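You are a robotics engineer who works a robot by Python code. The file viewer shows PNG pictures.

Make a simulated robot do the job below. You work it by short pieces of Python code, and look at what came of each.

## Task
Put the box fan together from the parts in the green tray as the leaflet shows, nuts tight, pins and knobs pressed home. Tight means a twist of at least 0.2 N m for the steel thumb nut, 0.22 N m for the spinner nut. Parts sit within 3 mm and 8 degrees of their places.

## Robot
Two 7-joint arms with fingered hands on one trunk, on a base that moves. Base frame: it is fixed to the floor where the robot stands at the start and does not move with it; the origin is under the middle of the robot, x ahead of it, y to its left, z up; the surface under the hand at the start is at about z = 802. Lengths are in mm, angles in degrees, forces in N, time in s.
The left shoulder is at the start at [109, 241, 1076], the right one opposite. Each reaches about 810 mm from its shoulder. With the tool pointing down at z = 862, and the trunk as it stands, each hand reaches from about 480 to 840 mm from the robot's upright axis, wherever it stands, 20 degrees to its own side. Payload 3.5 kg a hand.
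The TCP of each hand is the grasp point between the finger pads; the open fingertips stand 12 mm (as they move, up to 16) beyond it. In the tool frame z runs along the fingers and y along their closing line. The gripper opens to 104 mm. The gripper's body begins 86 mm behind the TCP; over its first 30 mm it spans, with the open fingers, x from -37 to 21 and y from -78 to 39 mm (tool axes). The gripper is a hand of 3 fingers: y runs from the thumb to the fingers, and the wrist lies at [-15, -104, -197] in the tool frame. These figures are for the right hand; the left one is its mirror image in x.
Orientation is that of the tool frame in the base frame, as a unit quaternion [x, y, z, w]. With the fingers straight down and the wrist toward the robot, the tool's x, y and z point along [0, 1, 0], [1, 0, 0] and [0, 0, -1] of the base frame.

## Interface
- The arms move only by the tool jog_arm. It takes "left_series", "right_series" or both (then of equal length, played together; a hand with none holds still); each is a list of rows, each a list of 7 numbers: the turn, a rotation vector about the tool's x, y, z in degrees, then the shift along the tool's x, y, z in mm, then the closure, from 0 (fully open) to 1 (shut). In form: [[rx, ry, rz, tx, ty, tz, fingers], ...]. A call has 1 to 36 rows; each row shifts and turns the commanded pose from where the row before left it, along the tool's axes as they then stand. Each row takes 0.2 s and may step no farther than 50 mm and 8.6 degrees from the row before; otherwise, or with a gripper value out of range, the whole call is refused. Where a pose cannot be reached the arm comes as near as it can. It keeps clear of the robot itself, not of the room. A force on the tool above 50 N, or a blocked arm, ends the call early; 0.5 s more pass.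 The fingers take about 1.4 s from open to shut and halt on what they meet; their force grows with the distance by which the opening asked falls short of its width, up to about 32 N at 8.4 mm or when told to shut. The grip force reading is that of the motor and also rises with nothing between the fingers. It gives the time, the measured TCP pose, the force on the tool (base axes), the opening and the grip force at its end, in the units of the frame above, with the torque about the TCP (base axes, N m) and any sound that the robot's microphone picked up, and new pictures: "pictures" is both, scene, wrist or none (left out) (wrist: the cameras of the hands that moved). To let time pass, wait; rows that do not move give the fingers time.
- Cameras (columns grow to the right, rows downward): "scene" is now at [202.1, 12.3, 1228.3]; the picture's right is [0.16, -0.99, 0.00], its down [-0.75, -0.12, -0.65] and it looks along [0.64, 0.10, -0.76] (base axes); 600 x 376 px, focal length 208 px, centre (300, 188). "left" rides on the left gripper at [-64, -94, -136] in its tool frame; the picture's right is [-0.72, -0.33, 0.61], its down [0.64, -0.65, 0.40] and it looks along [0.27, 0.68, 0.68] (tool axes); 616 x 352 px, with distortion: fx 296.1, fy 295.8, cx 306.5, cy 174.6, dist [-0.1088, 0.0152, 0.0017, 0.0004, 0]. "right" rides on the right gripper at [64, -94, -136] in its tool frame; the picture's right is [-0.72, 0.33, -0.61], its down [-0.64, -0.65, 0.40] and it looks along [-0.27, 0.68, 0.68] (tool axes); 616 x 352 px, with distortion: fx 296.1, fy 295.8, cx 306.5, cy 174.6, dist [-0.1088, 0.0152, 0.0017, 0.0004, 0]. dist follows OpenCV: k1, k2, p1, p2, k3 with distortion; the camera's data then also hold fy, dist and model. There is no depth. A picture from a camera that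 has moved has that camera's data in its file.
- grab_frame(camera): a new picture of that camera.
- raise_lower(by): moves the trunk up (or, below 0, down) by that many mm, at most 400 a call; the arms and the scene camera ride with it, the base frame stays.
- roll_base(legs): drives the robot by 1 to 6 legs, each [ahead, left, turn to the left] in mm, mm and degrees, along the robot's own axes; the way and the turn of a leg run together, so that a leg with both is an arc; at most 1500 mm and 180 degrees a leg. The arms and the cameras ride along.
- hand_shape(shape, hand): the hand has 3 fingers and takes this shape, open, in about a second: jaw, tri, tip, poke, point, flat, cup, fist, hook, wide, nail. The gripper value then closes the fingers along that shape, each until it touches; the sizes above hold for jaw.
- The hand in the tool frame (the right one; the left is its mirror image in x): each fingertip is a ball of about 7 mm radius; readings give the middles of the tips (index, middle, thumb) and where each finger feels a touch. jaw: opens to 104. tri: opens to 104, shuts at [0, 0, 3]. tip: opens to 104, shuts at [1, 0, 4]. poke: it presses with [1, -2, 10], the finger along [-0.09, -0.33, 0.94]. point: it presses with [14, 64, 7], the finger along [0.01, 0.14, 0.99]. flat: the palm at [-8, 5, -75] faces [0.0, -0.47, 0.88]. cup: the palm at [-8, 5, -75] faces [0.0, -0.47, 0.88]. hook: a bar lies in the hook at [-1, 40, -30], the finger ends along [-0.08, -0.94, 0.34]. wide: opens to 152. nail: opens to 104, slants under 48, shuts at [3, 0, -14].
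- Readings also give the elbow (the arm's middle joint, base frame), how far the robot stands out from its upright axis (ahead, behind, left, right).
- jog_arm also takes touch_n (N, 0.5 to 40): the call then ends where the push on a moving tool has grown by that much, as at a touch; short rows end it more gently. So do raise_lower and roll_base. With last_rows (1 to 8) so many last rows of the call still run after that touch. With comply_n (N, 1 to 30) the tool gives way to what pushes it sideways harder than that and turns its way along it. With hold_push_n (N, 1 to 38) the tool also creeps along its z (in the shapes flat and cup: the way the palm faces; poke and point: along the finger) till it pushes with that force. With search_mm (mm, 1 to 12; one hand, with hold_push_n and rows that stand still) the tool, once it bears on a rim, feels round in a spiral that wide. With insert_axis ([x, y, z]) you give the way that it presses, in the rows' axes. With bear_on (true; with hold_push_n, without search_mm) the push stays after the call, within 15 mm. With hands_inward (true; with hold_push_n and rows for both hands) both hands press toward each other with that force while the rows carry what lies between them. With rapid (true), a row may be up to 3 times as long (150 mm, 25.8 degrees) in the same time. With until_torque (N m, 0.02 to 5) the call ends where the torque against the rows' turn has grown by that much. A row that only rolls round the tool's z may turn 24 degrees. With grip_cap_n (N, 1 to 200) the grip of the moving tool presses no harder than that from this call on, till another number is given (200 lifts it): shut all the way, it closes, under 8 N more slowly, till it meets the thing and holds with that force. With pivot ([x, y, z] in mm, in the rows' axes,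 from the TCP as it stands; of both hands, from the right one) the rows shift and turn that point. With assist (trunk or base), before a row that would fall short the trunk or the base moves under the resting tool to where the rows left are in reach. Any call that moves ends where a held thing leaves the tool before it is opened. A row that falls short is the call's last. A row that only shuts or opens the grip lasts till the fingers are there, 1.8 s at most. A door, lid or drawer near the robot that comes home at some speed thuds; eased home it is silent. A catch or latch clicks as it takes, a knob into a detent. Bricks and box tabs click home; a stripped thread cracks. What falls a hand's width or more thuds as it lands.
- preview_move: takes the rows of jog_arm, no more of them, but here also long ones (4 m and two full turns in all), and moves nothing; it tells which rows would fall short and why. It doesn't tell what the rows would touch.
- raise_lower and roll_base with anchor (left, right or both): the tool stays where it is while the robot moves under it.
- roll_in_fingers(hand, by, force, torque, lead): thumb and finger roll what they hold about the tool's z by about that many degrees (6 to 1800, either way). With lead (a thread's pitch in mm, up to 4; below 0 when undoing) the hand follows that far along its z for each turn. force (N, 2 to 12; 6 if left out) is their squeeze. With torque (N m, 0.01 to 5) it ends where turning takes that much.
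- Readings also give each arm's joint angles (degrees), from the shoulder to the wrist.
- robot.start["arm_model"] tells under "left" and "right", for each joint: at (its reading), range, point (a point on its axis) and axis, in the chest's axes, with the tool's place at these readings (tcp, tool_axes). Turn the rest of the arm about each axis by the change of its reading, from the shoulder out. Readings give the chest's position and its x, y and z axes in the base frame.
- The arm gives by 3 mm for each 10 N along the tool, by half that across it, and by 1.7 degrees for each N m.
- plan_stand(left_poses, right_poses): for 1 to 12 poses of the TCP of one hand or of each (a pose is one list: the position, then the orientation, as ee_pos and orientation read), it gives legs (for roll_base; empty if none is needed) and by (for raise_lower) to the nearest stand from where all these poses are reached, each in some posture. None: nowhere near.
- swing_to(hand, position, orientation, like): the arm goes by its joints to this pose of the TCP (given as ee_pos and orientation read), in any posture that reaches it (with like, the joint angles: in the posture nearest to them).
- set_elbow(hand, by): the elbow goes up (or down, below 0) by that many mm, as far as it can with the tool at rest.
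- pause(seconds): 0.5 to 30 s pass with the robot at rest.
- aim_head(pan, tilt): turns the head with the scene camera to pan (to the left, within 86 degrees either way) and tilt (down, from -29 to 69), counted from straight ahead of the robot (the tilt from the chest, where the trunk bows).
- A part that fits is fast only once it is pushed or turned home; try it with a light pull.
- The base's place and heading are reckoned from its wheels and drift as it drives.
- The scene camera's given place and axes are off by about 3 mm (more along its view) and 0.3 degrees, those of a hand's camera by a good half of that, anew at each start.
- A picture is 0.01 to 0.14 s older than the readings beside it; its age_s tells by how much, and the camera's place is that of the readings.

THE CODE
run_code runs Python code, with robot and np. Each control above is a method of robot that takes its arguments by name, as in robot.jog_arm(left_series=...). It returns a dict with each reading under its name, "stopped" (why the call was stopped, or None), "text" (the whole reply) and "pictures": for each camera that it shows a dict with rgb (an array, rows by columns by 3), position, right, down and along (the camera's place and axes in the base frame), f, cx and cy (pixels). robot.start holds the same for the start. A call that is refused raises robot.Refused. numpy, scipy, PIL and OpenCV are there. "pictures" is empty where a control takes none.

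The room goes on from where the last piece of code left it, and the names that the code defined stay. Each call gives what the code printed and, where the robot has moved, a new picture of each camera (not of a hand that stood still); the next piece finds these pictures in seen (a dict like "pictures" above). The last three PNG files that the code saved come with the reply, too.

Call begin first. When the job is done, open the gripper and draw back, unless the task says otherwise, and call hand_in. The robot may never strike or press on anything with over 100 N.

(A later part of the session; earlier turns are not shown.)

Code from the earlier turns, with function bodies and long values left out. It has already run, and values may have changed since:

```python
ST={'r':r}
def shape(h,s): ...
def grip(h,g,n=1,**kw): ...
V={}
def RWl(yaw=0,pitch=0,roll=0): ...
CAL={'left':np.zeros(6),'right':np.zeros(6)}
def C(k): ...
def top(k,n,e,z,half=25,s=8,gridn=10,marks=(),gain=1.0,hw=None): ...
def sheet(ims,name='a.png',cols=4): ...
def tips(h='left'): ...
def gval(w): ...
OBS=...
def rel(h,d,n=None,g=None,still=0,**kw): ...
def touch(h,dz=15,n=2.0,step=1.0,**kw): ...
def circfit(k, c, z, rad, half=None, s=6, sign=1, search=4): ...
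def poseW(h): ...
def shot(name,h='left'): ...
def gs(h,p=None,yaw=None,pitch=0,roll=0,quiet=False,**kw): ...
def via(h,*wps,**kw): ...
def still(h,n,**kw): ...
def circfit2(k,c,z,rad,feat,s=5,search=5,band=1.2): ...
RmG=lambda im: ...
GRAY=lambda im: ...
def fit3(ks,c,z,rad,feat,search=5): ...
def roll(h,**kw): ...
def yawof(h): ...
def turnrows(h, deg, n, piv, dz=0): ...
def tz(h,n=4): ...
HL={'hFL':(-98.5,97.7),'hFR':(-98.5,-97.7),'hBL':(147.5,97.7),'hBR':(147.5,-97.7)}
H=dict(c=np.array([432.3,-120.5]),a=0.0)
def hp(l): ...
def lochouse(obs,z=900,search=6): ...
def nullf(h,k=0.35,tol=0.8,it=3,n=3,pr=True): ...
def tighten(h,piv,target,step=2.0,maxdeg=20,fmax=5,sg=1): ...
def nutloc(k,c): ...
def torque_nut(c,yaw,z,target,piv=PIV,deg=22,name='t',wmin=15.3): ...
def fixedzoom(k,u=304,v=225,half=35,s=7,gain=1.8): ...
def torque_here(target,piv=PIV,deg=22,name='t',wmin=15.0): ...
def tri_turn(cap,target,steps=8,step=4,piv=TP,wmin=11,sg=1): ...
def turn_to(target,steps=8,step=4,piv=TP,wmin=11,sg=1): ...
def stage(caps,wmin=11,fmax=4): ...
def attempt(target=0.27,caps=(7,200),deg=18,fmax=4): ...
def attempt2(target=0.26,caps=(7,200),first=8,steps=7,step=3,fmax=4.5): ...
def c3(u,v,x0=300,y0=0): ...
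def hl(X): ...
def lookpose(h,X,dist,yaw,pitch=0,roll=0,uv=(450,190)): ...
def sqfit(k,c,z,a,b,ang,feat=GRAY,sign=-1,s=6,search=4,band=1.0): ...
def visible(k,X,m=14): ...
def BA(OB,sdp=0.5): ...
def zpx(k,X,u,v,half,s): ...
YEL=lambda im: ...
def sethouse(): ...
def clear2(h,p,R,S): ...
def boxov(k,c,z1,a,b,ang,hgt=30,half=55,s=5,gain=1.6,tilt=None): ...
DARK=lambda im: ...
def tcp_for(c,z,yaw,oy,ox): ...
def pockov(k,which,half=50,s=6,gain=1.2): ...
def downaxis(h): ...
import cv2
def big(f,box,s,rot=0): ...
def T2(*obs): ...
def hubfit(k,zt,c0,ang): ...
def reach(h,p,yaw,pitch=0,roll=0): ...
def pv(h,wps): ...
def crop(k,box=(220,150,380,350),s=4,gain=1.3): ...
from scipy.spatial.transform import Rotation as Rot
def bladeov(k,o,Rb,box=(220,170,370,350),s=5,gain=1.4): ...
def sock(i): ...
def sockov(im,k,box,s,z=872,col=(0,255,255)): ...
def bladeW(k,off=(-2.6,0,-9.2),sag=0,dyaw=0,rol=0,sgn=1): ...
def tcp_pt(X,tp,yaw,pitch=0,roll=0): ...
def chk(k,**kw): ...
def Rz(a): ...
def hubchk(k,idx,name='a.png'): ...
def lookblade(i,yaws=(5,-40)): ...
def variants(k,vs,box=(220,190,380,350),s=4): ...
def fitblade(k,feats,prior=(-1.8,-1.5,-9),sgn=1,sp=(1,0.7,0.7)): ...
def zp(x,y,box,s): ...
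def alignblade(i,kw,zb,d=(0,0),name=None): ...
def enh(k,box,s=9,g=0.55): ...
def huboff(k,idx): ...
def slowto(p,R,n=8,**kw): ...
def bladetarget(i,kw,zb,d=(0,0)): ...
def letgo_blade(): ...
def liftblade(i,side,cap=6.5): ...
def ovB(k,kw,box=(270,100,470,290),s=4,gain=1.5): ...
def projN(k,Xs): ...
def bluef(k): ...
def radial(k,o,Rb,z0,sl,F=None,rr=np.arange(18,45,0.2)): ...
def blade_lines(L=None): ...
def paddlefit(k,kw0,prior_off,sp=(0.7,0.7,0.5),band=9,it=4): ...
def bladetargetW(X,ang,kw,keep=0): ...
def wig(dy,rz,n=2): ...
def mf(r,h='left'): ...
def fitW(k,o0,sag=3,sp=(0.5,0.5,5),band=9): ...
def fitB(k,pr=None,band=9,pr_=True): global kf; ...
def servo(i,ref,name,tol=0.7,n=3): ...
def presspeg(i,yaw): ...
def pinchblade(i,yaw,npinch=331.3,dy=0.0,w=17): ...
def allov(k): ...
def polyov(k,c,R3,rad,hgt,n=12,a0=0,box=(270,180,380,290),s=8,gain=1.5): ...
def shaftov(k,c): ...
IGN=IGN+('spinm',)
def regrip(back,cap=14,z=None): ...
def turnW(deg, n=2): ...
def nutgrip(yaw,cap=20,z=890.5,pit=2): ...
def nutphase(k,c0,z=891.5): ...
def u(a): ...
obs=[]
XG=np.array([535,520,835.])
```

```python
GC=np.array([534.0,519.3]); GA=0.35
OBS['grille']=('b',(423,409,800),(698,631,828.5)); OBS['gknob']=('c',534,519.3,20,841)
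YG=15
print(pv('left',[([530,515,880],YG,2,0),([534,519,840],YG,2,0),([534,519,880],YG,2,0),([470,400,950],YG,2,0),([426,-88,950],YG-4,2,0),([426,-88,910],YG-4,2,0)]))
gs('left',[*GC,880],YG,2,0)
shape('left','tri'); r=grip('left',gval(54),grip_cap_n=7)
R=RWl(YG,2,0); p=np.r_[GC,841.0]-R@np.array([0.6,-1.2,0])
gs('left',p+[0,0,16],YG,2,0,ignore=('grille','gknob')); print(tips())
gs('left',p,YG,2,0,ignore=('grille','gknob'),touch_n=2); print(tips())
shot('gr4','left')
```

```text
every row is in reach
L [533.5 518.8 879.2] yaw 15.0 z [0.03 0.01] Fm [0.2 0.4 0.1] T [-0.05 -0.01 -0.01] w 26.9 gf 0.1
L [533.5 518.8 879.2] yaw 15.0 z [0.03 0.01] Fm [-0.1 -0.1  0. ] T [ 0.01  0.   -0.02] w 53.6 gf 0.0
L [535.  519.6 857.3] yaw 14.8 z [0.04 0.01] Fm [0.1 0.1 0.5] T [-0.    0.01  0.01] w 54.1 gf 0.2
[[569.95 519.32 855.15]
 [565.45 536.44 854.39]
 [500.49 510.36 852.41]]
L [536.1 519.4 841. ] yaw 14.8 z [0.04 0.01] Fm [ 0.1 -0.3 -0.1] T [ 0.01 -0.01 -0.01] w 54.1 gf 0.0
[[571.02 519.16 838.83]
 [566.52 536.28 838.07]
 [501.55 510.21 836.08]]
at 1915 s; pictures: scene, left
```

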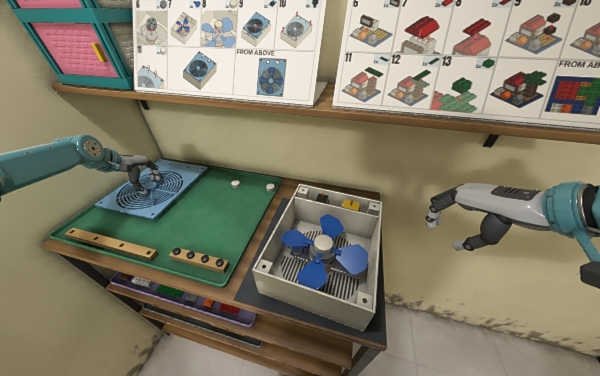

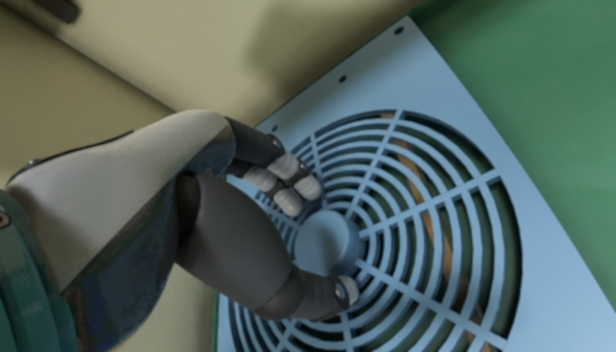

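```python
R=RWl(YG,0.7,0); p=np.r_[GC,841.0]-R@np.array([0.6,-1.0,0])
gs('left',p,YG,0.7,0,ignore=('grille','gknob'),touch_n=2)
r=grip('left',gval(47))
r=touch('left',dz=4,n=1.5,step=0.6); print(r['stopped'],tips())
r=rel('left',[0,0,0.7],n=1,still=2)
r=grip('left',1,grip_cap_n=6); r=still('left',2)
nullf('left',k=0.25)
r=grip('left',1,grip_cap_n=12); r=still('left',1)
r=grip('left',1,grip_cap_n=18); r=still('left',3); print(tips())
shot('gr5','left')
```

```text
L [535.2 519.  841.4] yaw 15.5 z [0.01 0.  ] Fm [-0.1  0.1 -0.2] T [-0.03 -0.03 -0.04] w 54.1 gf 0.1
L [535.2 519.  841.4] yaw 15.5 z [0.01 0.  ] Fm [ 0.  0. -0.] T [ 0.   -0.01  0.03] w 45.8 gf 0.1
L [534.9 518.9 837.5] yaw 15.5 z [0.01 0.  ] F [-0.1  0.1  0.4] T [-0.05  0.05  0.01] w 47.2 gf 0.1
    left_touch: [-, -, [-4.2, -35.9, 12.4]]
None [[567.02 517.81 834.16]
 [562.69 536.12 833.51]
 [503.99 509.72 834.54]]
L [534.9 518.7 838.1] yaw 15.5 z [0.01 0.  ] Fm [-0.5 -0.1  0.4] T [ 0.    0.   -0.03] w 47.3 gf 0.1
L [534.9 518.7 838.1] yaw 15.5 z [0.01 0.  ] Fm [0.2 0.1 0.6] T [ 0.01  0.02 -0.01] w 34.0 gf 5.8
    left_touch: [[-5.9, 16.9, 4.7], [7.4, 18.1, 3.5], [0.1, -21.2, 3.6]]
L [534.9 518.7 838.1] yaw 15.5 z [0.01 0.  ] Fm [ 0.3  0.2 -0.1] T [-0.02 -0.   -0.01] w 34.0 gf 5.8
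    left_touch: [[-7.6, 17.2, 4.6], [7.8, 17.9, 4.0], [-1.1, -19.7, 3.3]]
   null [-0.02  0.01  0.    0.2   0.23  0.13] 34.0 5.9
L [534.9 518.7 838.1] yaw 15.5 z [0.01 0.  ] Fm [-0.   0.4 -0.1] T [0.05 0.02 0.01] w 31.8 gf 12.6
    left_touch: [[-6.5, 16.9, 3.7], [7.4, 18.5, 4.0], [-0.2, -20.7, 3.1]]
L [534.9 518.7 838.1] yaw 15.5 z [0.01 0.  ] Fm [-0.  -0.1 -0.1] T [-0.02  0.03  0.02] w 32.1 gf 11.9
    left_touch: [[-7.2, 16.4, 3.8], [7.9, 18.1, 3.6], [-1.0, -19.9, 2.7]]
L [534.9 518.4 838.2] yaw 15.5 z [0.01 0.  ] Fm [ 0.  -0.1  0.7] T [-0.    0.02  0.  ] w 30.2 gf 17.9
    left_touch: [[-7.0, 17.3, 4.7], [8.6, 17.5, 4.1], [0.1, -20.0, 2.8]]
L [534.9 518.4 838.2] yaw 15.5 z [0.01 0.  ] Fm [-0.2 -0.5  0.4] T [ 0.02  0.04 -0.03] w 30.0 gf 18.0
    left_touch: [[-7.1, 16.6, 3.8], [7.9, 18.8, 3.8], [0.0, -20.2, 2.2]]
[[557.96 515.25 834.43]
 [553.22 533.87 834.35]
 [511.44 512.35 835.12]]
at 1924 s; pictures: scene, left
```

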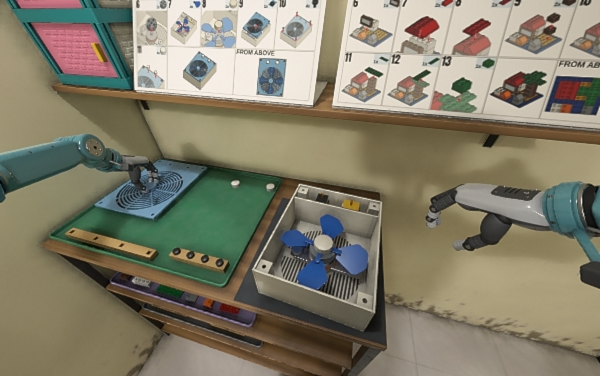

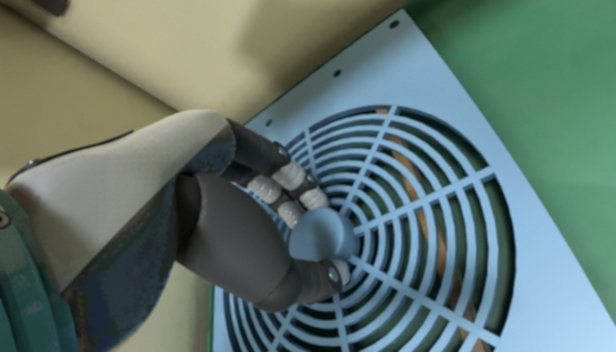

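```python
import inspect
print(poseW('left'), yawof('left'))
print(OBS.keys() if hasattr(OBS,'keys') else OBS)
print(IGN)
```

```text
(array([534.82, 518.51, 838.13]), array([[-0.27,  0.96,  0.01],
       [ 0.96,  0.27,  0.  ],
       [ 0.  ,  0.01, -1.  ]])) 15.459930743130627
dict_keys(['shelf', 'wall', 'lwall', 'hL', 'hR', 'hF', 'hB', 'hP', 'bossFL', 'bossFR', 'knob1', 'knob2', 'pins', 'grille', 'rimB', 'rimR', 'motor', 'shaft', 'bossBL', 'bossBR', 'pock', 'swb', 'swy', 'hubm', 'rack', 'bl0', 'bl1', 'bl3', 'bl2', 'spinm', 'gknob'])
('shaft', 'hubm', 'bl0', 'bl1', 'bl2', 'bl3', 'motor', 'spinm')
at 1924 s; pictures: none, as the robot has not moved
```

```python
print(OBS['grille'],OBS['gknob'])
t0=tz('left',4); print(t0)
for i in range(3):
    rel('left',[0,0,2.5],n=2,still=2,quiet=True)
    print(poseW('left')[0], tz('left',3), ST['r']['left_grip_width'], ST['r']['left_grip_force'])
shot('gr6')
sheet([V['gr5']['rgb'],V['gr6']['rgb']],'cmp.png',1)
```

```text
('b', (423, 409, 800), (698, 631, 828.5)) ('c', 534, 519.3, 20, 841)
[ 0.01  0.02 -0.02 -0.44 -0.27  0.45]
[534.69 518.52 840.53] [-0.02  0.04 -0.    0.01 -0.5  -2.27] 30.3 18.5
[534.51 518.83 843.2 ] [-0.    0.04  0.    0.61 -0.21 -1.57] 30.3 18.1
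[534.59 518.96 845.72] [-0.02  0.02 -0.02  0.03 -0.43 -1.63] 30.3 18.3
at 1931 s; pictures: scene, left, cmp.png
```

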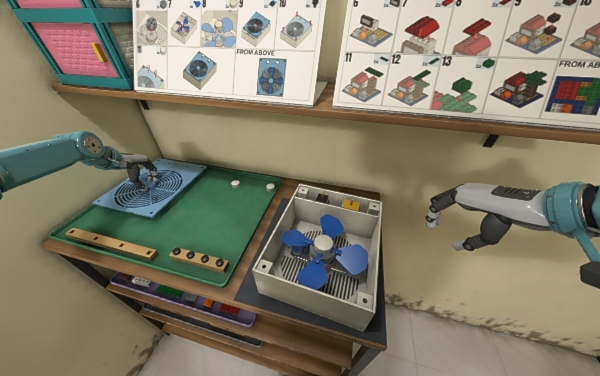

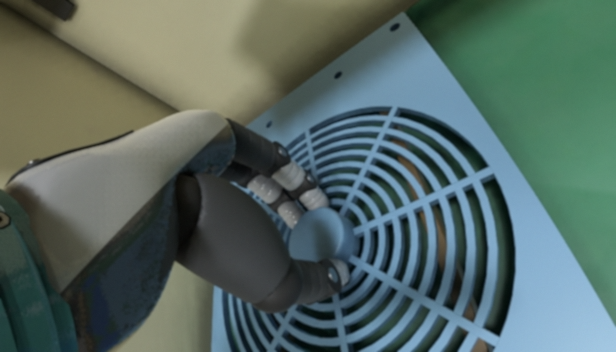

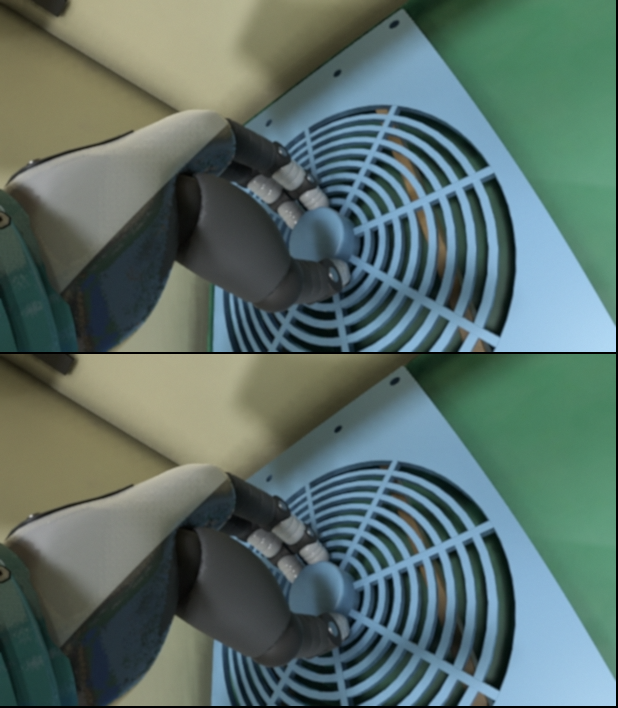

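```python
rel('left',[0,0,25],n=8,still=3,quiet=True)
print(poseW('left')[0], tz('left',3), ST['r']['left_grip_width'], ST['r']['left_grip_force'])
shot('gr7')
sheet([crop('gr5',(240,0,460,140),4),crop('gr7',(240,0,460,140),4)],'cmp.png',1)
```

```text
[534.18 518.9  870.07] [-0.01  0.02 -0.01  0.66 -0.34 -1.73] 30.3 17.9
at 1934 s; pictures: scene, left, cmp.png
```

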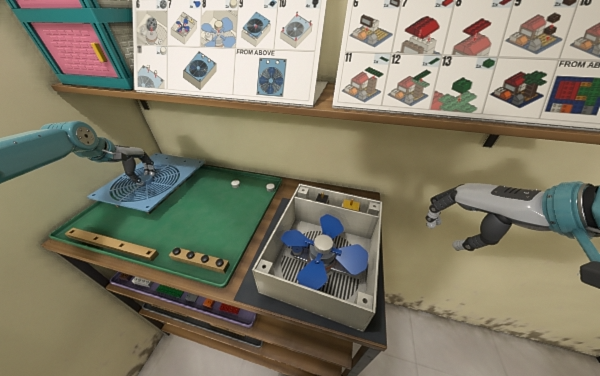

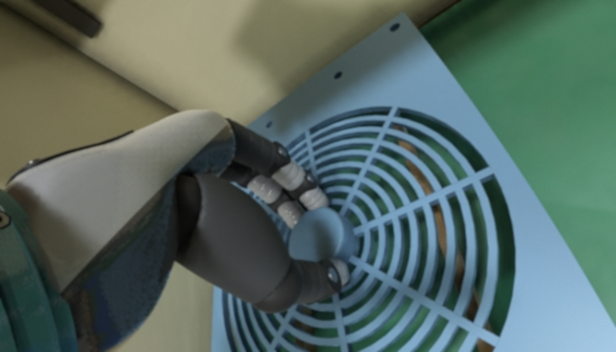

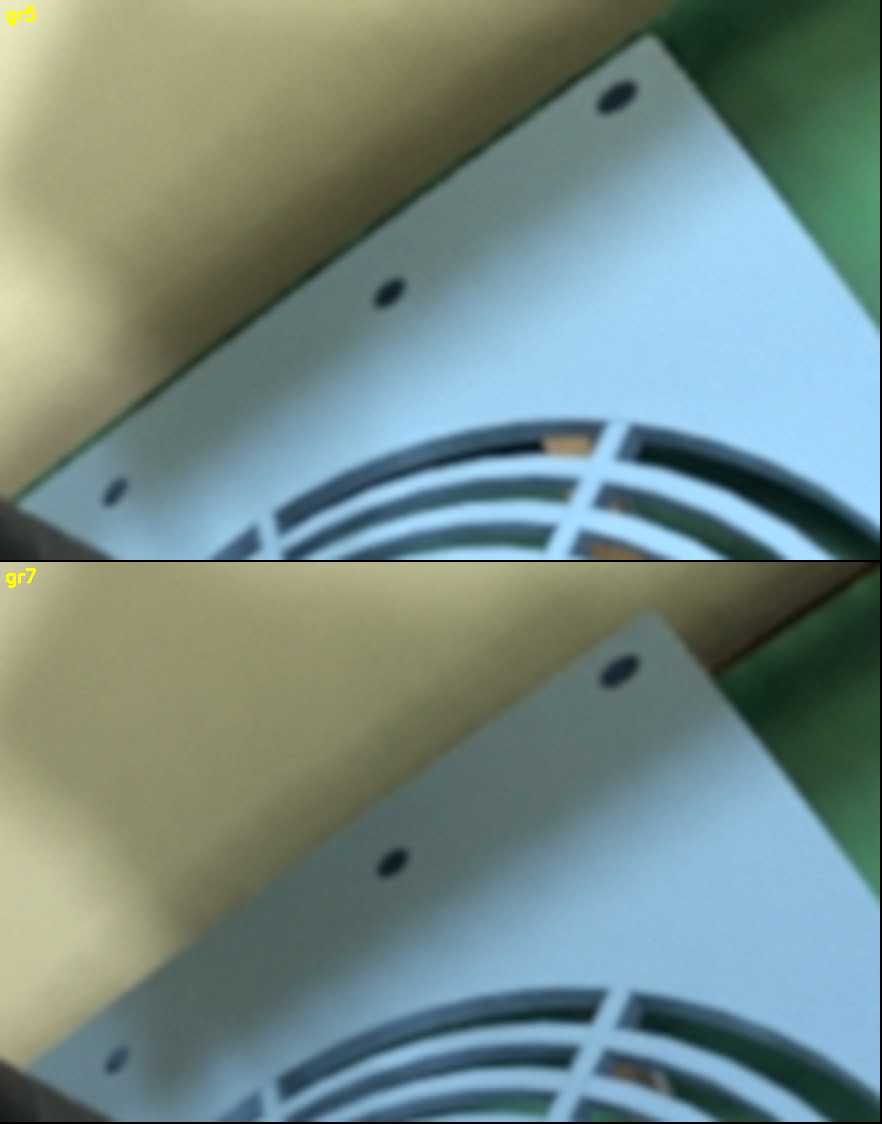

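```python
from scipy.optimize import least_squares
def gray(k):
    im=V[k]['rgb'].astype(np.float32); return im[...,2]*0.6+im[...,1]*0.4
def tmatch(k0,k1,uv,half=7,s=8,guess=None):
    a=gray(k0); b=gray(k1); g=uv if guess is None else guess
    A=cv2.getRectSubPix(a,(2*half+1,2*half+1),tuple(map(float,uv))); B=cv2.getRectSubPix(b,(2*half+1+2*s,2*half+1+2*s),tuple(map(float,g)))
    r=cv2.matchTemplate(B,A,cv2.TM_CCOEFF_NORMED); j,i=np.unravel_index(r.argmax(),r.shape)
    def sub(l,c,rr): 
        d=l-2*c+rr; return 0 if d==0 else 0.5*(l-rr)/d
    dx=sub(r[j,i-1],r[j,i],r[j,i+1]) if 0<i<r.shape[1]-1 else 0; dy=sub(r[j-1,i],r[j,i],r[j+1,i]) if 0<j<r.shape[0]-1 else 0
    return np.array([g[0]+i-s+dx,g[1]+j-s+dy]),r.max()
GF=[(394,24),(337,73),(268.6,122.6),(394,106),(495,173),(499,339),(306,130),(352,218),(362,257),(372,178),(440,195),(430,300),(342,305)]
for uv in GF: print(uv,tmatch('gr5','gr7',uv))
```

```text
(394, 24) (array([394.66,  26.86]), np.float32(0.97634697))
(337, 73) (array([337.91,  75.03]), np.float32(0.96023583))
(268.6, 122.6) (array([268.74, 124.6 ]), np.float32(0.9397296))
(394, 106) (array([394.24, 107.82]), np.float32(0.98590446))
(495, 173) (array([494.49, 173.47]), np.float32(0.98265105))
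(499, 339) (array([498.74, 338.78]), np.float32(0.99067014))
(306, 130) (array([306.51, 131.  ]), np.float32(0.91712254))
(352, 218) (array([351.69, 218.38]), np.float32(0.95872957))
(362, 257) (array([361.72, 257.06]), np.float32(0.98751324))
(372, 178) (array([371.09, 178.06]), np.float32(0.9637204))
(440, 195) (array([439.81, 195.52]), np.float32(0.9729514))
(430, 300) (array([429.4 , 299.77]), np.float32(0.98669624))
(342, 305) (array([341.31, 305.58]), np.float32(0.96630335))
at 1934 s; pictures: none, as the robot has not moved
```

```python
ZG=828.0
def backz(k,uv,z):
    f=lambda x: projN(k,[[x[0],x[1],z]])[0]-np.array(uv,float)
    P=V[k]['tcp'][0]; r=least_squares(f,P[:2]+[30,-30]); return np.r_[r.x,z]
GFW=np.array([backz('gr5',uv,ZG) for uv in GF])
G0=np.r_[GC[0],GC[1],ZG]; RG0=Rz(GA)
GFL=(GFW-G0)@RG0
print(GFL)
def gfit(k,ref='gr5',pr=True):
    P5,R5=V[ref]['tcp']; P,R=V[k]['tcp']
    c0=P+R@R5.T@(G0-P5); Rg=R@R5.T@RG0
    M=[tmatch(ref,k,uv) for uv in GF]; U=np.array([m[0] for m in M]); w=np.array([m[1]>0.8 for m in M])*1.0
    def f(x):
        Rr=Rot.from_rotvec(x[3:],degrees=True).as_matrix()@Rg
        X=c0+x[:3]+GFL@Rr.T
        return np.r_[((projN(k,X)-U)*w[:,None]).ravel(),x[:3]*0.3]
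    r=least_squares(f,np.zeros(6),loss='soft_l1',f_scale=0.4); x=r.x
    Rr=Rot.from_rotvec(x[3:],degrees=True).as_matrix()@Rg; c=c0+x[:3]
    eul=Rot.from_matrix(Rr).as_euler('ZYX',degrees=True)
    if pr: print(k,'shift',x,'c',c,'yaw,pitch(back down +),roll(left up +)',eul,'rms',np.sqrt(np.mean(r.fun**2)),'n',w.sum())
    return c,Rr
gfit('gr6'); gfit('gr7')
```

```text
[[148.43 -97.57   0.  ]
 [138.24 -39.36   0.  ]
 [138.09  40.33   0.  ]
 [ 70.06 -69.57   0.  ]
 [ -2.96 -99.66   0.  ]
 [-69.73 -71.17   0.  ]
 [ 98.62   0.6    0.  ]
 [  8.17 -20.56   0.  ]
 [-16.62 -20.96   0.  ]
 [ 27.32 -39.92   0.  ]
 [ -1.41 -71.97   0.  ]
 [-47.78 -49.37   0.  ]
 [-37.95  -2.83   0.  ]]
gr6 shift [-0.25  0.15 -0.26  0.43  0.74  0.19] c [533.22 519.86 834.87] yaw,pitch(back down +),roll(left up +) [0.63 0.73 0.44] rms 0.2092541289504146 n 13.0
gr7 shift [-0.2   0.13  0.1   0.41  0.78  0.26] c [533.23 519.81 859.8 ] yaw,pitch(back down +),roll(left up +) [0.62 0.87 0.48] rms 0.270383084567234 n 13.0
at 1934 s; pictures: none, as the robot has not moved
```

```python
for k in ['grille','gknob']: OBS.pop(k)
p,R=poseW('left')
print(pv('left',[((480,480,950),15.5,0,0),((435,200,955),13,0,0),((426,-88,950),11.2,0,0),((426,-88,912),11.2,0,0)]))
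```

```text
every row is in reach
at 1934 s; pictures: scene
```

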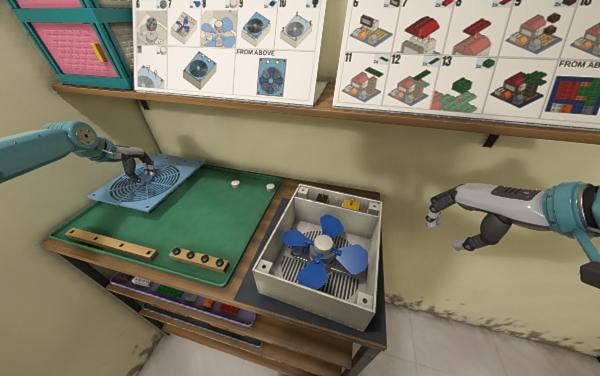

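```python
gs('left',(480,480,950),15.5,0,0,step=10,rstep=1)
shot('gr8'); gfit('gr8')
gs('left',(435,200,955),13,0,0,step=12,rstep=1)
shot('gr9'); gfit('gr9')
```

```text
L [479.9 479.8 949.9] yaw 15.6 z [-0. -0.] Fm [-0.1  0.3 -1.6] T [ 0.02 -0.01 -0.03] w 28.3 gf 18.8
    left_touch: [[-5.3, 16.1, 4.4], [6.5, 18.5, 3.3], [3.1, -20.2, 3.3]]
gr8 shift [-1.52  0.86  0.33  1.07  1.33 -4.47] c [476.57 481.91 940.11] yaw,pitch(back down +),roll(left up +) [-3.94  1.77  0.62] rms 0.13539943258916437 n 5.0
L [434.  199.3 954.5] yaw 12.6 z [0. 0.] Fm [ 0.  -0.1 -1.8] T [ 0.01  0.01 -0.02] w 29.3 gf 17.6
    left_touch: [[-4.6, 17.0, 4.3], [6.8, 17.3, 3.9], [0.5, -20.0, 3.2]]
gr9 shift [-0.56  0.12 -0.09  0.58  0.77 -0.23] c [432.33 200.69 943.97] yaw,pitch(back down +),roll(left up +) [-2.71  1.11  0.48] rms 0.17695811939031106 n 10.0
at 1943 s; pictures: scene, left
```

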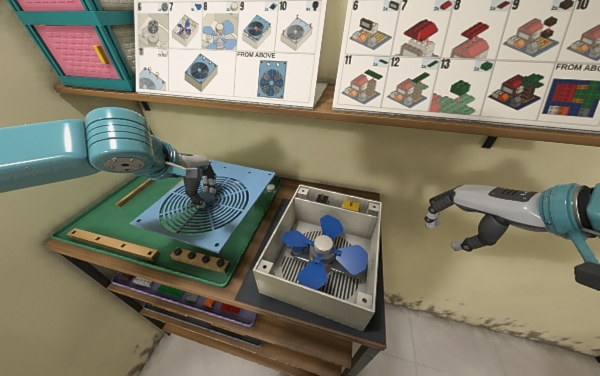

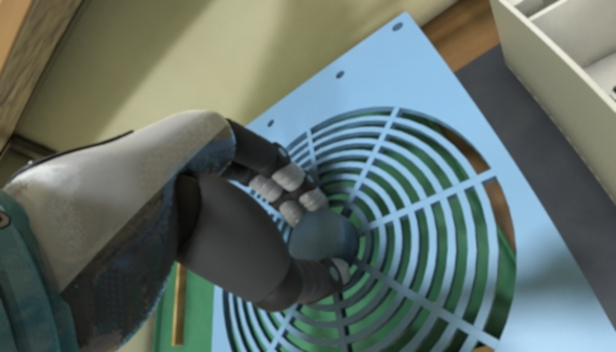

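```python
for i in range(3):
    still('left',3,quiet=True); shot('gt%d'%i); gfit('gt%d'%i); print(ST['r']['left_grip_width'],ST['r']['left_grip_force'],ST['r']['left_touch'])
sheet([V['gr8']['rgb'],V['gt2']['rgb']],'cmp.png',1)
```

```text
gt0 shift [-0.43 -0.08 -0.11  0.55  0.78 -0.33] c [432.36 200.13 944.17] yaw,pitch(back down +),roll(left up +) [-2.65  1.12  0.45] rms 0.17533123795836125 n 10.0
29.3 18.1 [[-6.0, 17.1, 4.2], [7.2, 18.2, 4.1], [1.1, -20.9, 3.5]]
gt1 shift [-0.56  0.02 -0.12  0.54  0.78 -0.25] c [432.24 200.24 944.16] yaw,pitch(back down +),roll(left up +) [-2.73  1.12  0.44] rms 0.17627207347448948 n 10.0
29.3 18.4 [[-5.8, 17.0, 3.9], [7.0, 18.3, 3.9], [1.6, -19.3, 2.2]]
gt2 shift [-0.54  0.33  0.07  0.86  0.73 -1.54] c [432.25 200.54 944.35] yaw,pitch(back down +),roll(left up +) [-3.86  1.1   0.75] rms 0.2183931179285841 n 10.0
28.0 17.8 [[-7.5, 17.0, 3.9], [8.4, 18.2, 4.2], [1.2, -18.9, 3.7]]
at 1945 s; pictures: scene, cmp.png
```

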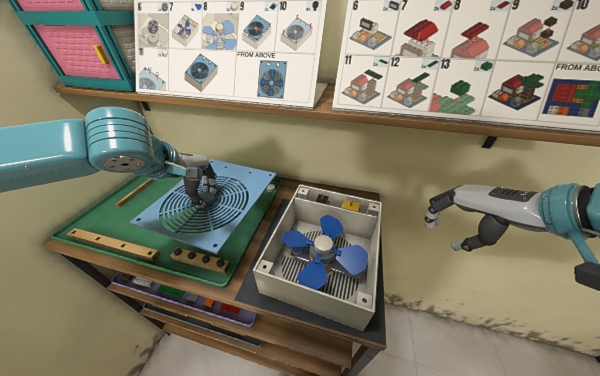

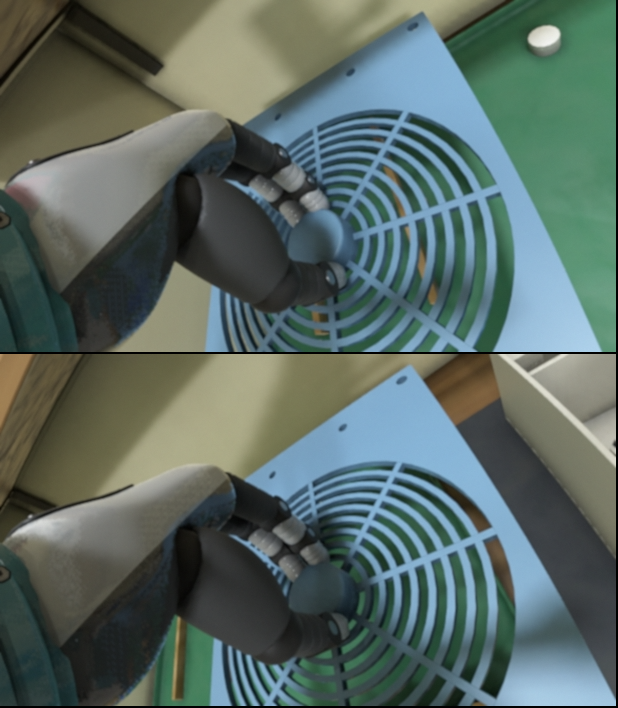

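```python
gs('left',(427,-88,950),12,0,0,step=12,rstep=1)
shot('gr10'); gfit('gr10')
```

```text
L [427.6 -88.  948.3] yaw 12.2 z [-0.  0.] Fm [-0.3 -0.2 -2.1] T [-0.02  0.02  0.02] w 28.2 gf 18.0
    left_touch: [[-6.7, 17.2, 4.0], [8.0, 18.2, 4.3], [1.0, -19.2, 3.1]]
gr10 shift [-0.29  0.58 -0.01  0.89  0.93 -0.61] c [426.23 -86.06 938.01] yaw,pitch(back down +),roll(left up +) [-3.49  1.46  0.73] rms 1.1253225026445413 n 10.0
at 1951 s; pictures: scene, left
```

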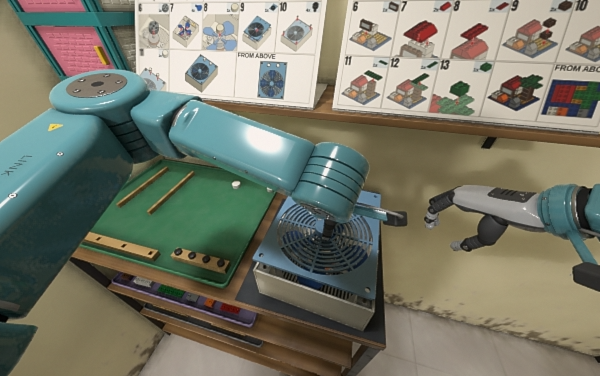

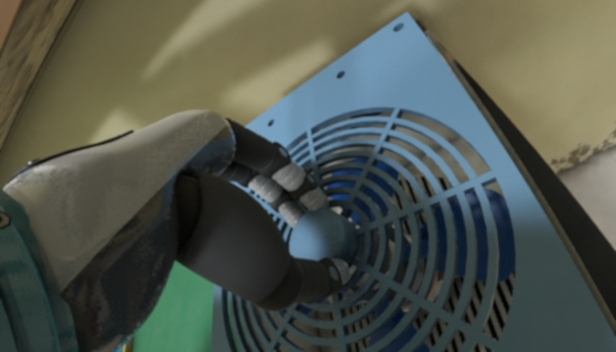

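```python
print(poseW('right'))
shot('rr0','right')
c=C('rr0'); print(c['position'],c['along'],c['right'])
print(CAL)
sheet([crop('rr0',(0,0,616,352),2,1.0)],'cmp.png',1)
```

```text
(array([ 439.71, -300.02,  980.24]), array([[-0.71,  0.7 ,  0.12],
       [ 0.71,  0.7 ,  0.12],
       [-0.  ,  0.17, -0.98]]))
[ 311.62 -336.57 1097.69] [ 0.75  0.37 -0.55] [ 0.66 -0.36  0.66]
{'left': array([ 0.26, -2.01, -0.1 ,  0.  , -0.06,  0.07]), 'right': array([0., 0., 0., 0., 0., 0.])}
at 1951 s; pictures: cmp.png
```

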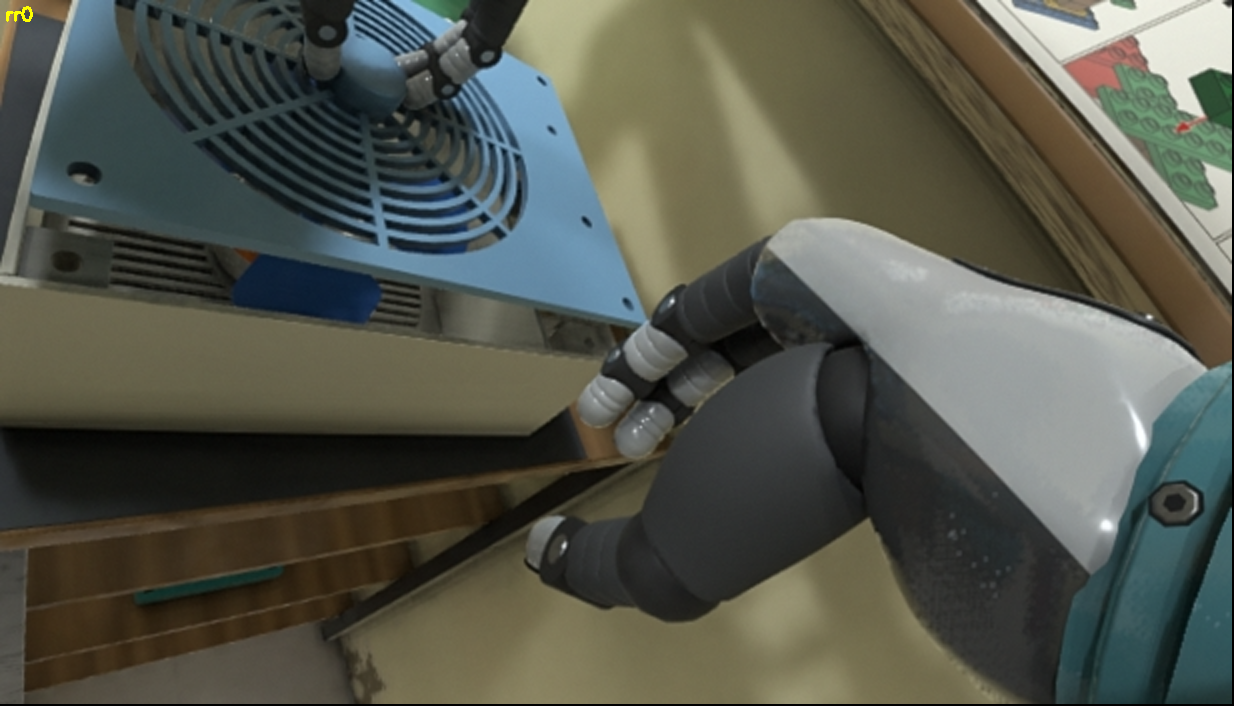

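```python
GF=[(394,24),(337,73),(268.6,122.6),(402.5,9),(394,106),(495,173),(499,339),(306,130),(352,218),(362,257),(440,195),(430,300)]
GFL=(np.array([backz('gr5',uv,ZG) for uv in GF])-G0)@RG0
def blue(k):
    im=V[k]['rgb'].astype(np.float32); return im[...,2]*1.0+im[...,1]*0.5-im[...,0]*1.1
gray=blue
GX={'x':np.zeros(6)}
def gfit(k,ref='gr5',pr=True):
    P5,R5=V[ref]['tcp']; P,R=V[k]['tcp']
    c0=P+R@R5.T@(G0-P5); Rg=R@R5.T@RG0
    def mod(x):
        Rr=Rot.from_rotvec(x[3:],degrees=True).as_matrix()@Rg; return projN(k,c0+x[:3]+GFL@Rr.T)
    best=None
    for dy in np.arange(-8,8.1,2):
        x=GX['x'].copy(); x[5]=dy; g=mod(x)
        M=[tmatch(ref,k,uv,7,5,gi) for uv,gi in zip(GF,g)]; sc=np.sum([abs(m[1]) for m in M])
        if best is None or sc>best[0]: best=(sc,x,M)
    sc,x,M=best
    for it in range(2):
        U=np.array([m[0] for m in M]); w=np.array([m[1]>0.6 for m in M])*1.0
        f=lambda x: np.r_[((mod(x)-U)*w[:,None]).ravel(),(x[:3]-[-0.4,0.3,0])*0.4]
        r=least_squares(f,x,loss='cauchy',f_scale=0.4); x=r.x
        M=[tmatch(ref,k,uv,7,3,gi) for uv,gi in zip(GF,mod(x))]
    GX['x']=x
    Rr=Rot.from_rotvec(x[3:],degrees=True).as_matrix()@Rg; c=c0+x[:3]
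    eul=Rot.from_matrix(Rr).as_euler('ZYX',degrees=True)
    if pr: print(k,'shift',x,'c',c,'ypr',eul,'res',np.round(np.linalg.norm(r.fun[:-3].reshape(-1,2),axis=1),1),'n',w.sum())
    return c,Rr
for k in ['gr8','gr9','gr10']: gfit(k)
def gpose(k,ct,yaw,pitch=0):
    c,Rr=gfit(k); P,R=V[k]['tcp']; Rt=Rot.from_euler('ZYX',[yaw,pitch,0],degrees=True).as_matrix(); D=Rt@Rr.T
    return np.array(ct,float)+D@(P-c), D@R
ct=np.r_[hp([-0.7,0])[:2],921]
p,R=gpose('gr10',ct,-3.8,0); print(p,R)
slowto(p,R,10,touch_n=3)
shot('gr11'); gfit('gr11'); shot('rr1','right')
sheet([crop('gr11',(308,0,616,352),2,1.2),crop('rr1',(0,0,340,352),2,1.2)],'cmp.png',2)
```

```text
gr8 shift [-0.74  1.3  -0.51  1.47  0.74 -4.69] c [477.36 482.35 939.27] ypr [-4.16  1.19  1.03] res [1.  0.4 0.8 1.4 0.1 1.1 0.  0.9 0.3 0.3 0.1 0.5] n 11.0
gr9 shift [-0.55  0.15 -0.27  0.51  0.73 -0.25] c [432.33 200.72 943.78] ypr [-2.74  1.07  0.42] res [0.2 0.2 2.8 0.2 0.2 0.1 0.3 0.1 3.7 0.  0.1 0.2] n 11.0
gr10 shift [-0.45  0.51 -0.39  0.79  0.79 -0.58] c [426.06 -86.13 937.63] ypr [-3.46  1.31  0.64] res [0.2 0.2 1.7 0.3 1.  0.3 0.2 0.2 4.4 0.3 0.1 0.6] n 12.0
gr10 shift [-0.34  0.51 -0.6   0.79  0.71 -0.6 ] c [426.18 -86.14 937.42] ypr [-3.48  1.23  0.65] res [0.2 0.2 2.7 0.2 1.1 0.2 0.2 0.2 0.  0.2 0.1 0.4] n 11.0
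[426.16 -89.65 931.76] [[-0.21  0.98  0.02]
 [ 0.98  0.21 -0.01]
 [-0.02  0.02 -1.  ]]
L [426.2 -89.7 931.9] yaw 11.7 z [ 0.02 -0.01] Fm [-0.3  0.2 -1.7] T [0.04 0.04 0.01] w 28.2 gf 18.0
    left_touch: [[-7.1, 16.6, 4.4], [8.1, 18.1, 3.9], [0.2, -18.8, 2.7]]
gr11 shift [-0.29  0.38 -0.7   0.85  0.75 -0.57] c [425.   -88.58 921.39] ypr [-3.96  0.15  0.13] res [0.1 0.3 1.7 0.3 1.1 0.2 0.2 0.2 0.  0.5 0.3 0.2] n 11.0
at 1953 s; pictures: scene, left, cmp.png
```

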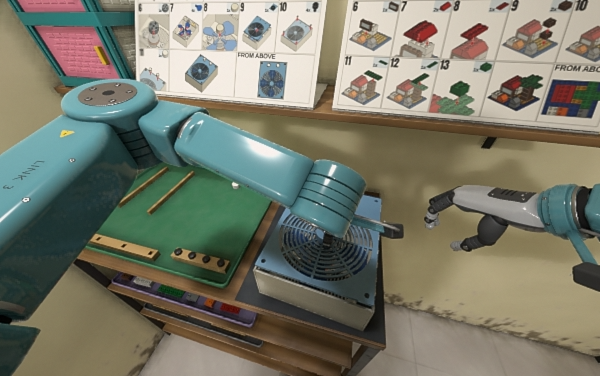

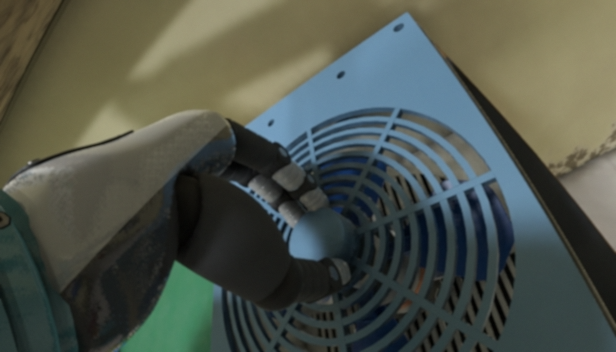

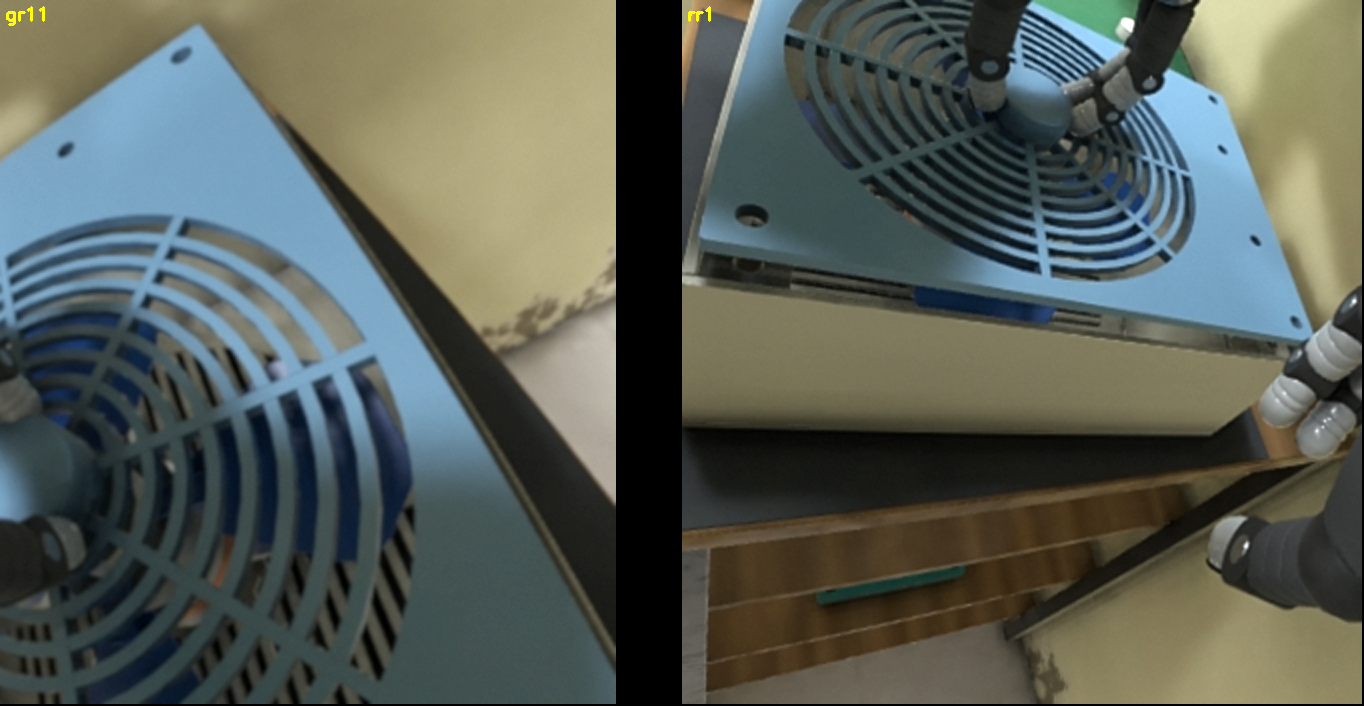

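```python
def hpt(x,y,z): return np.r_[hp([x,y])[:2],z]
def ov(k,box,s,polys,gain=1.3):
    im=crop(k,box,s,gain).copy()
    for pts,col in polys:
        pts=np.array(pts,float); Q=[]
        for a,b in zip(pts[:-1],pts[1:]): Q+=list(np.linspace(a,b,20))
        U=(projN(k,Q)-box[:2]+0.5)*s-0.5
        for u in U[::1]:
            if abs(u).max()<5000: cv2.circle(im,(int(round(u[0])),int(round(u[1]))),1,col,-1)
    return im
def hring(x,y,z,r): return [hpt(x+r*np.cos(a),y+r*np.sin(a),z) for a in np.linspace(0,2*np.pi,3)]
rimI=[hpt(-112,111,902),hpt(-112,-111,902),hpt(161,-111,902),hpt(161,111,902)]
rimO=[hpt(-115,114,902),hpt(-115,-114,902),hpt(164,-114,902),hpt(164,114,902)]
c,Rr=gfit('gr11')
gout=[c+Rr@np.array(x) for x in [(-109.5,110.5,0),(-109.5,-110.5,0),(161.5,-110.5,0),(161.5,110.5,0)]]
sheet([ov('gr11',(380,0,616,352),3,[(rimI,(255,0,0)),(rimO,(255,255,0)),(gout,(0,255,0))],1.6)],'a.png',1)
sheet([ov('rr1',(0,60,340,230),4,[(rimI,(255,0,0)),(rimO,(255,255,0)),(gout,(0,255,0))])],'b.png',1)
```

```text
gr11 shift [-0.27  0.36 -0.73  0.84  0.74 -0.6 ] c [425.02 -88.6  921.36] ypr [-3.98  0.13  0.13] res [0.3 0.3 2.7 0.3 1.1 0.2 0.2 0.2 0.  0.4 0.3 0.2] n 11.0
at 1953 s; pictures: a.png, b.png
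```

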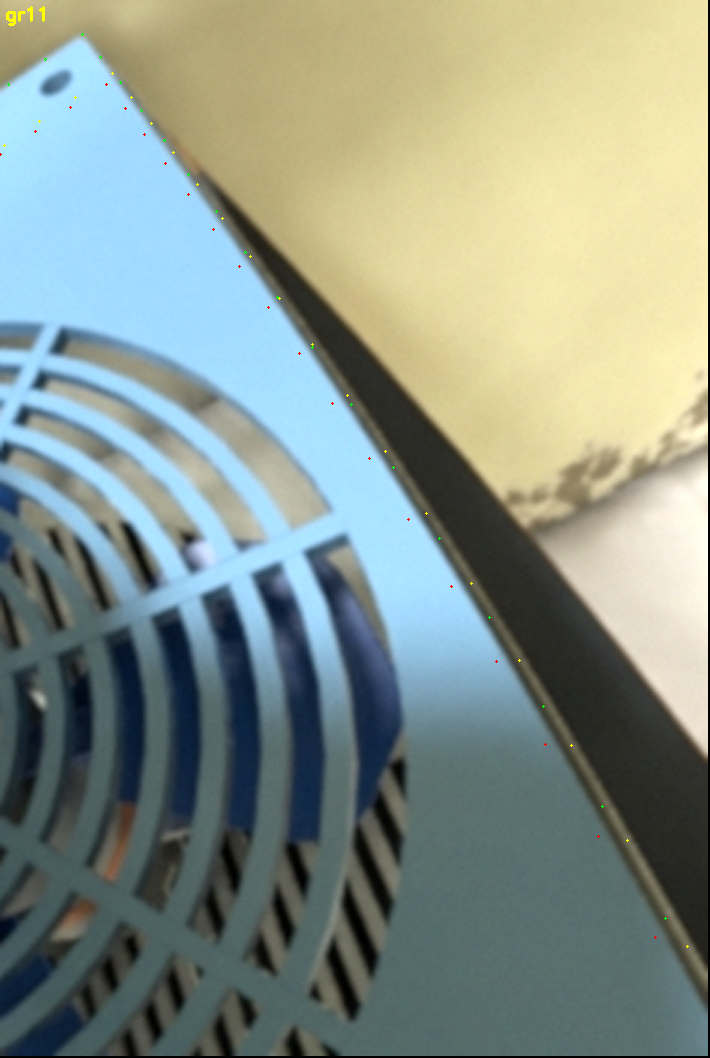

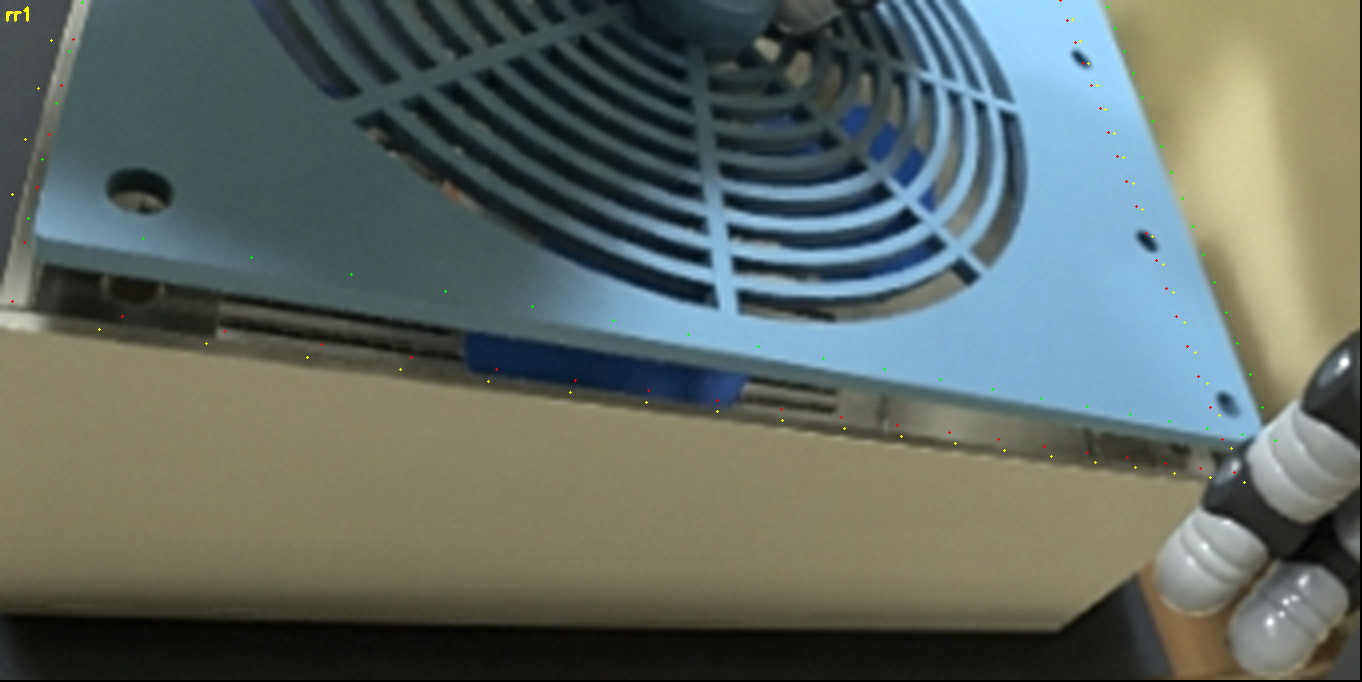

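```python
sheet([crop('rr0',(0,70,70,160),8,1.8),crop('rr1',(0,70,70,160),8,1.8),crop('rr0',(260,130,330,200),8,1.8),crop('rr1',(260,130,330,200),8,1.8)],'a.png',2)
```

```text
at 1953 s; pictures: a.png
```

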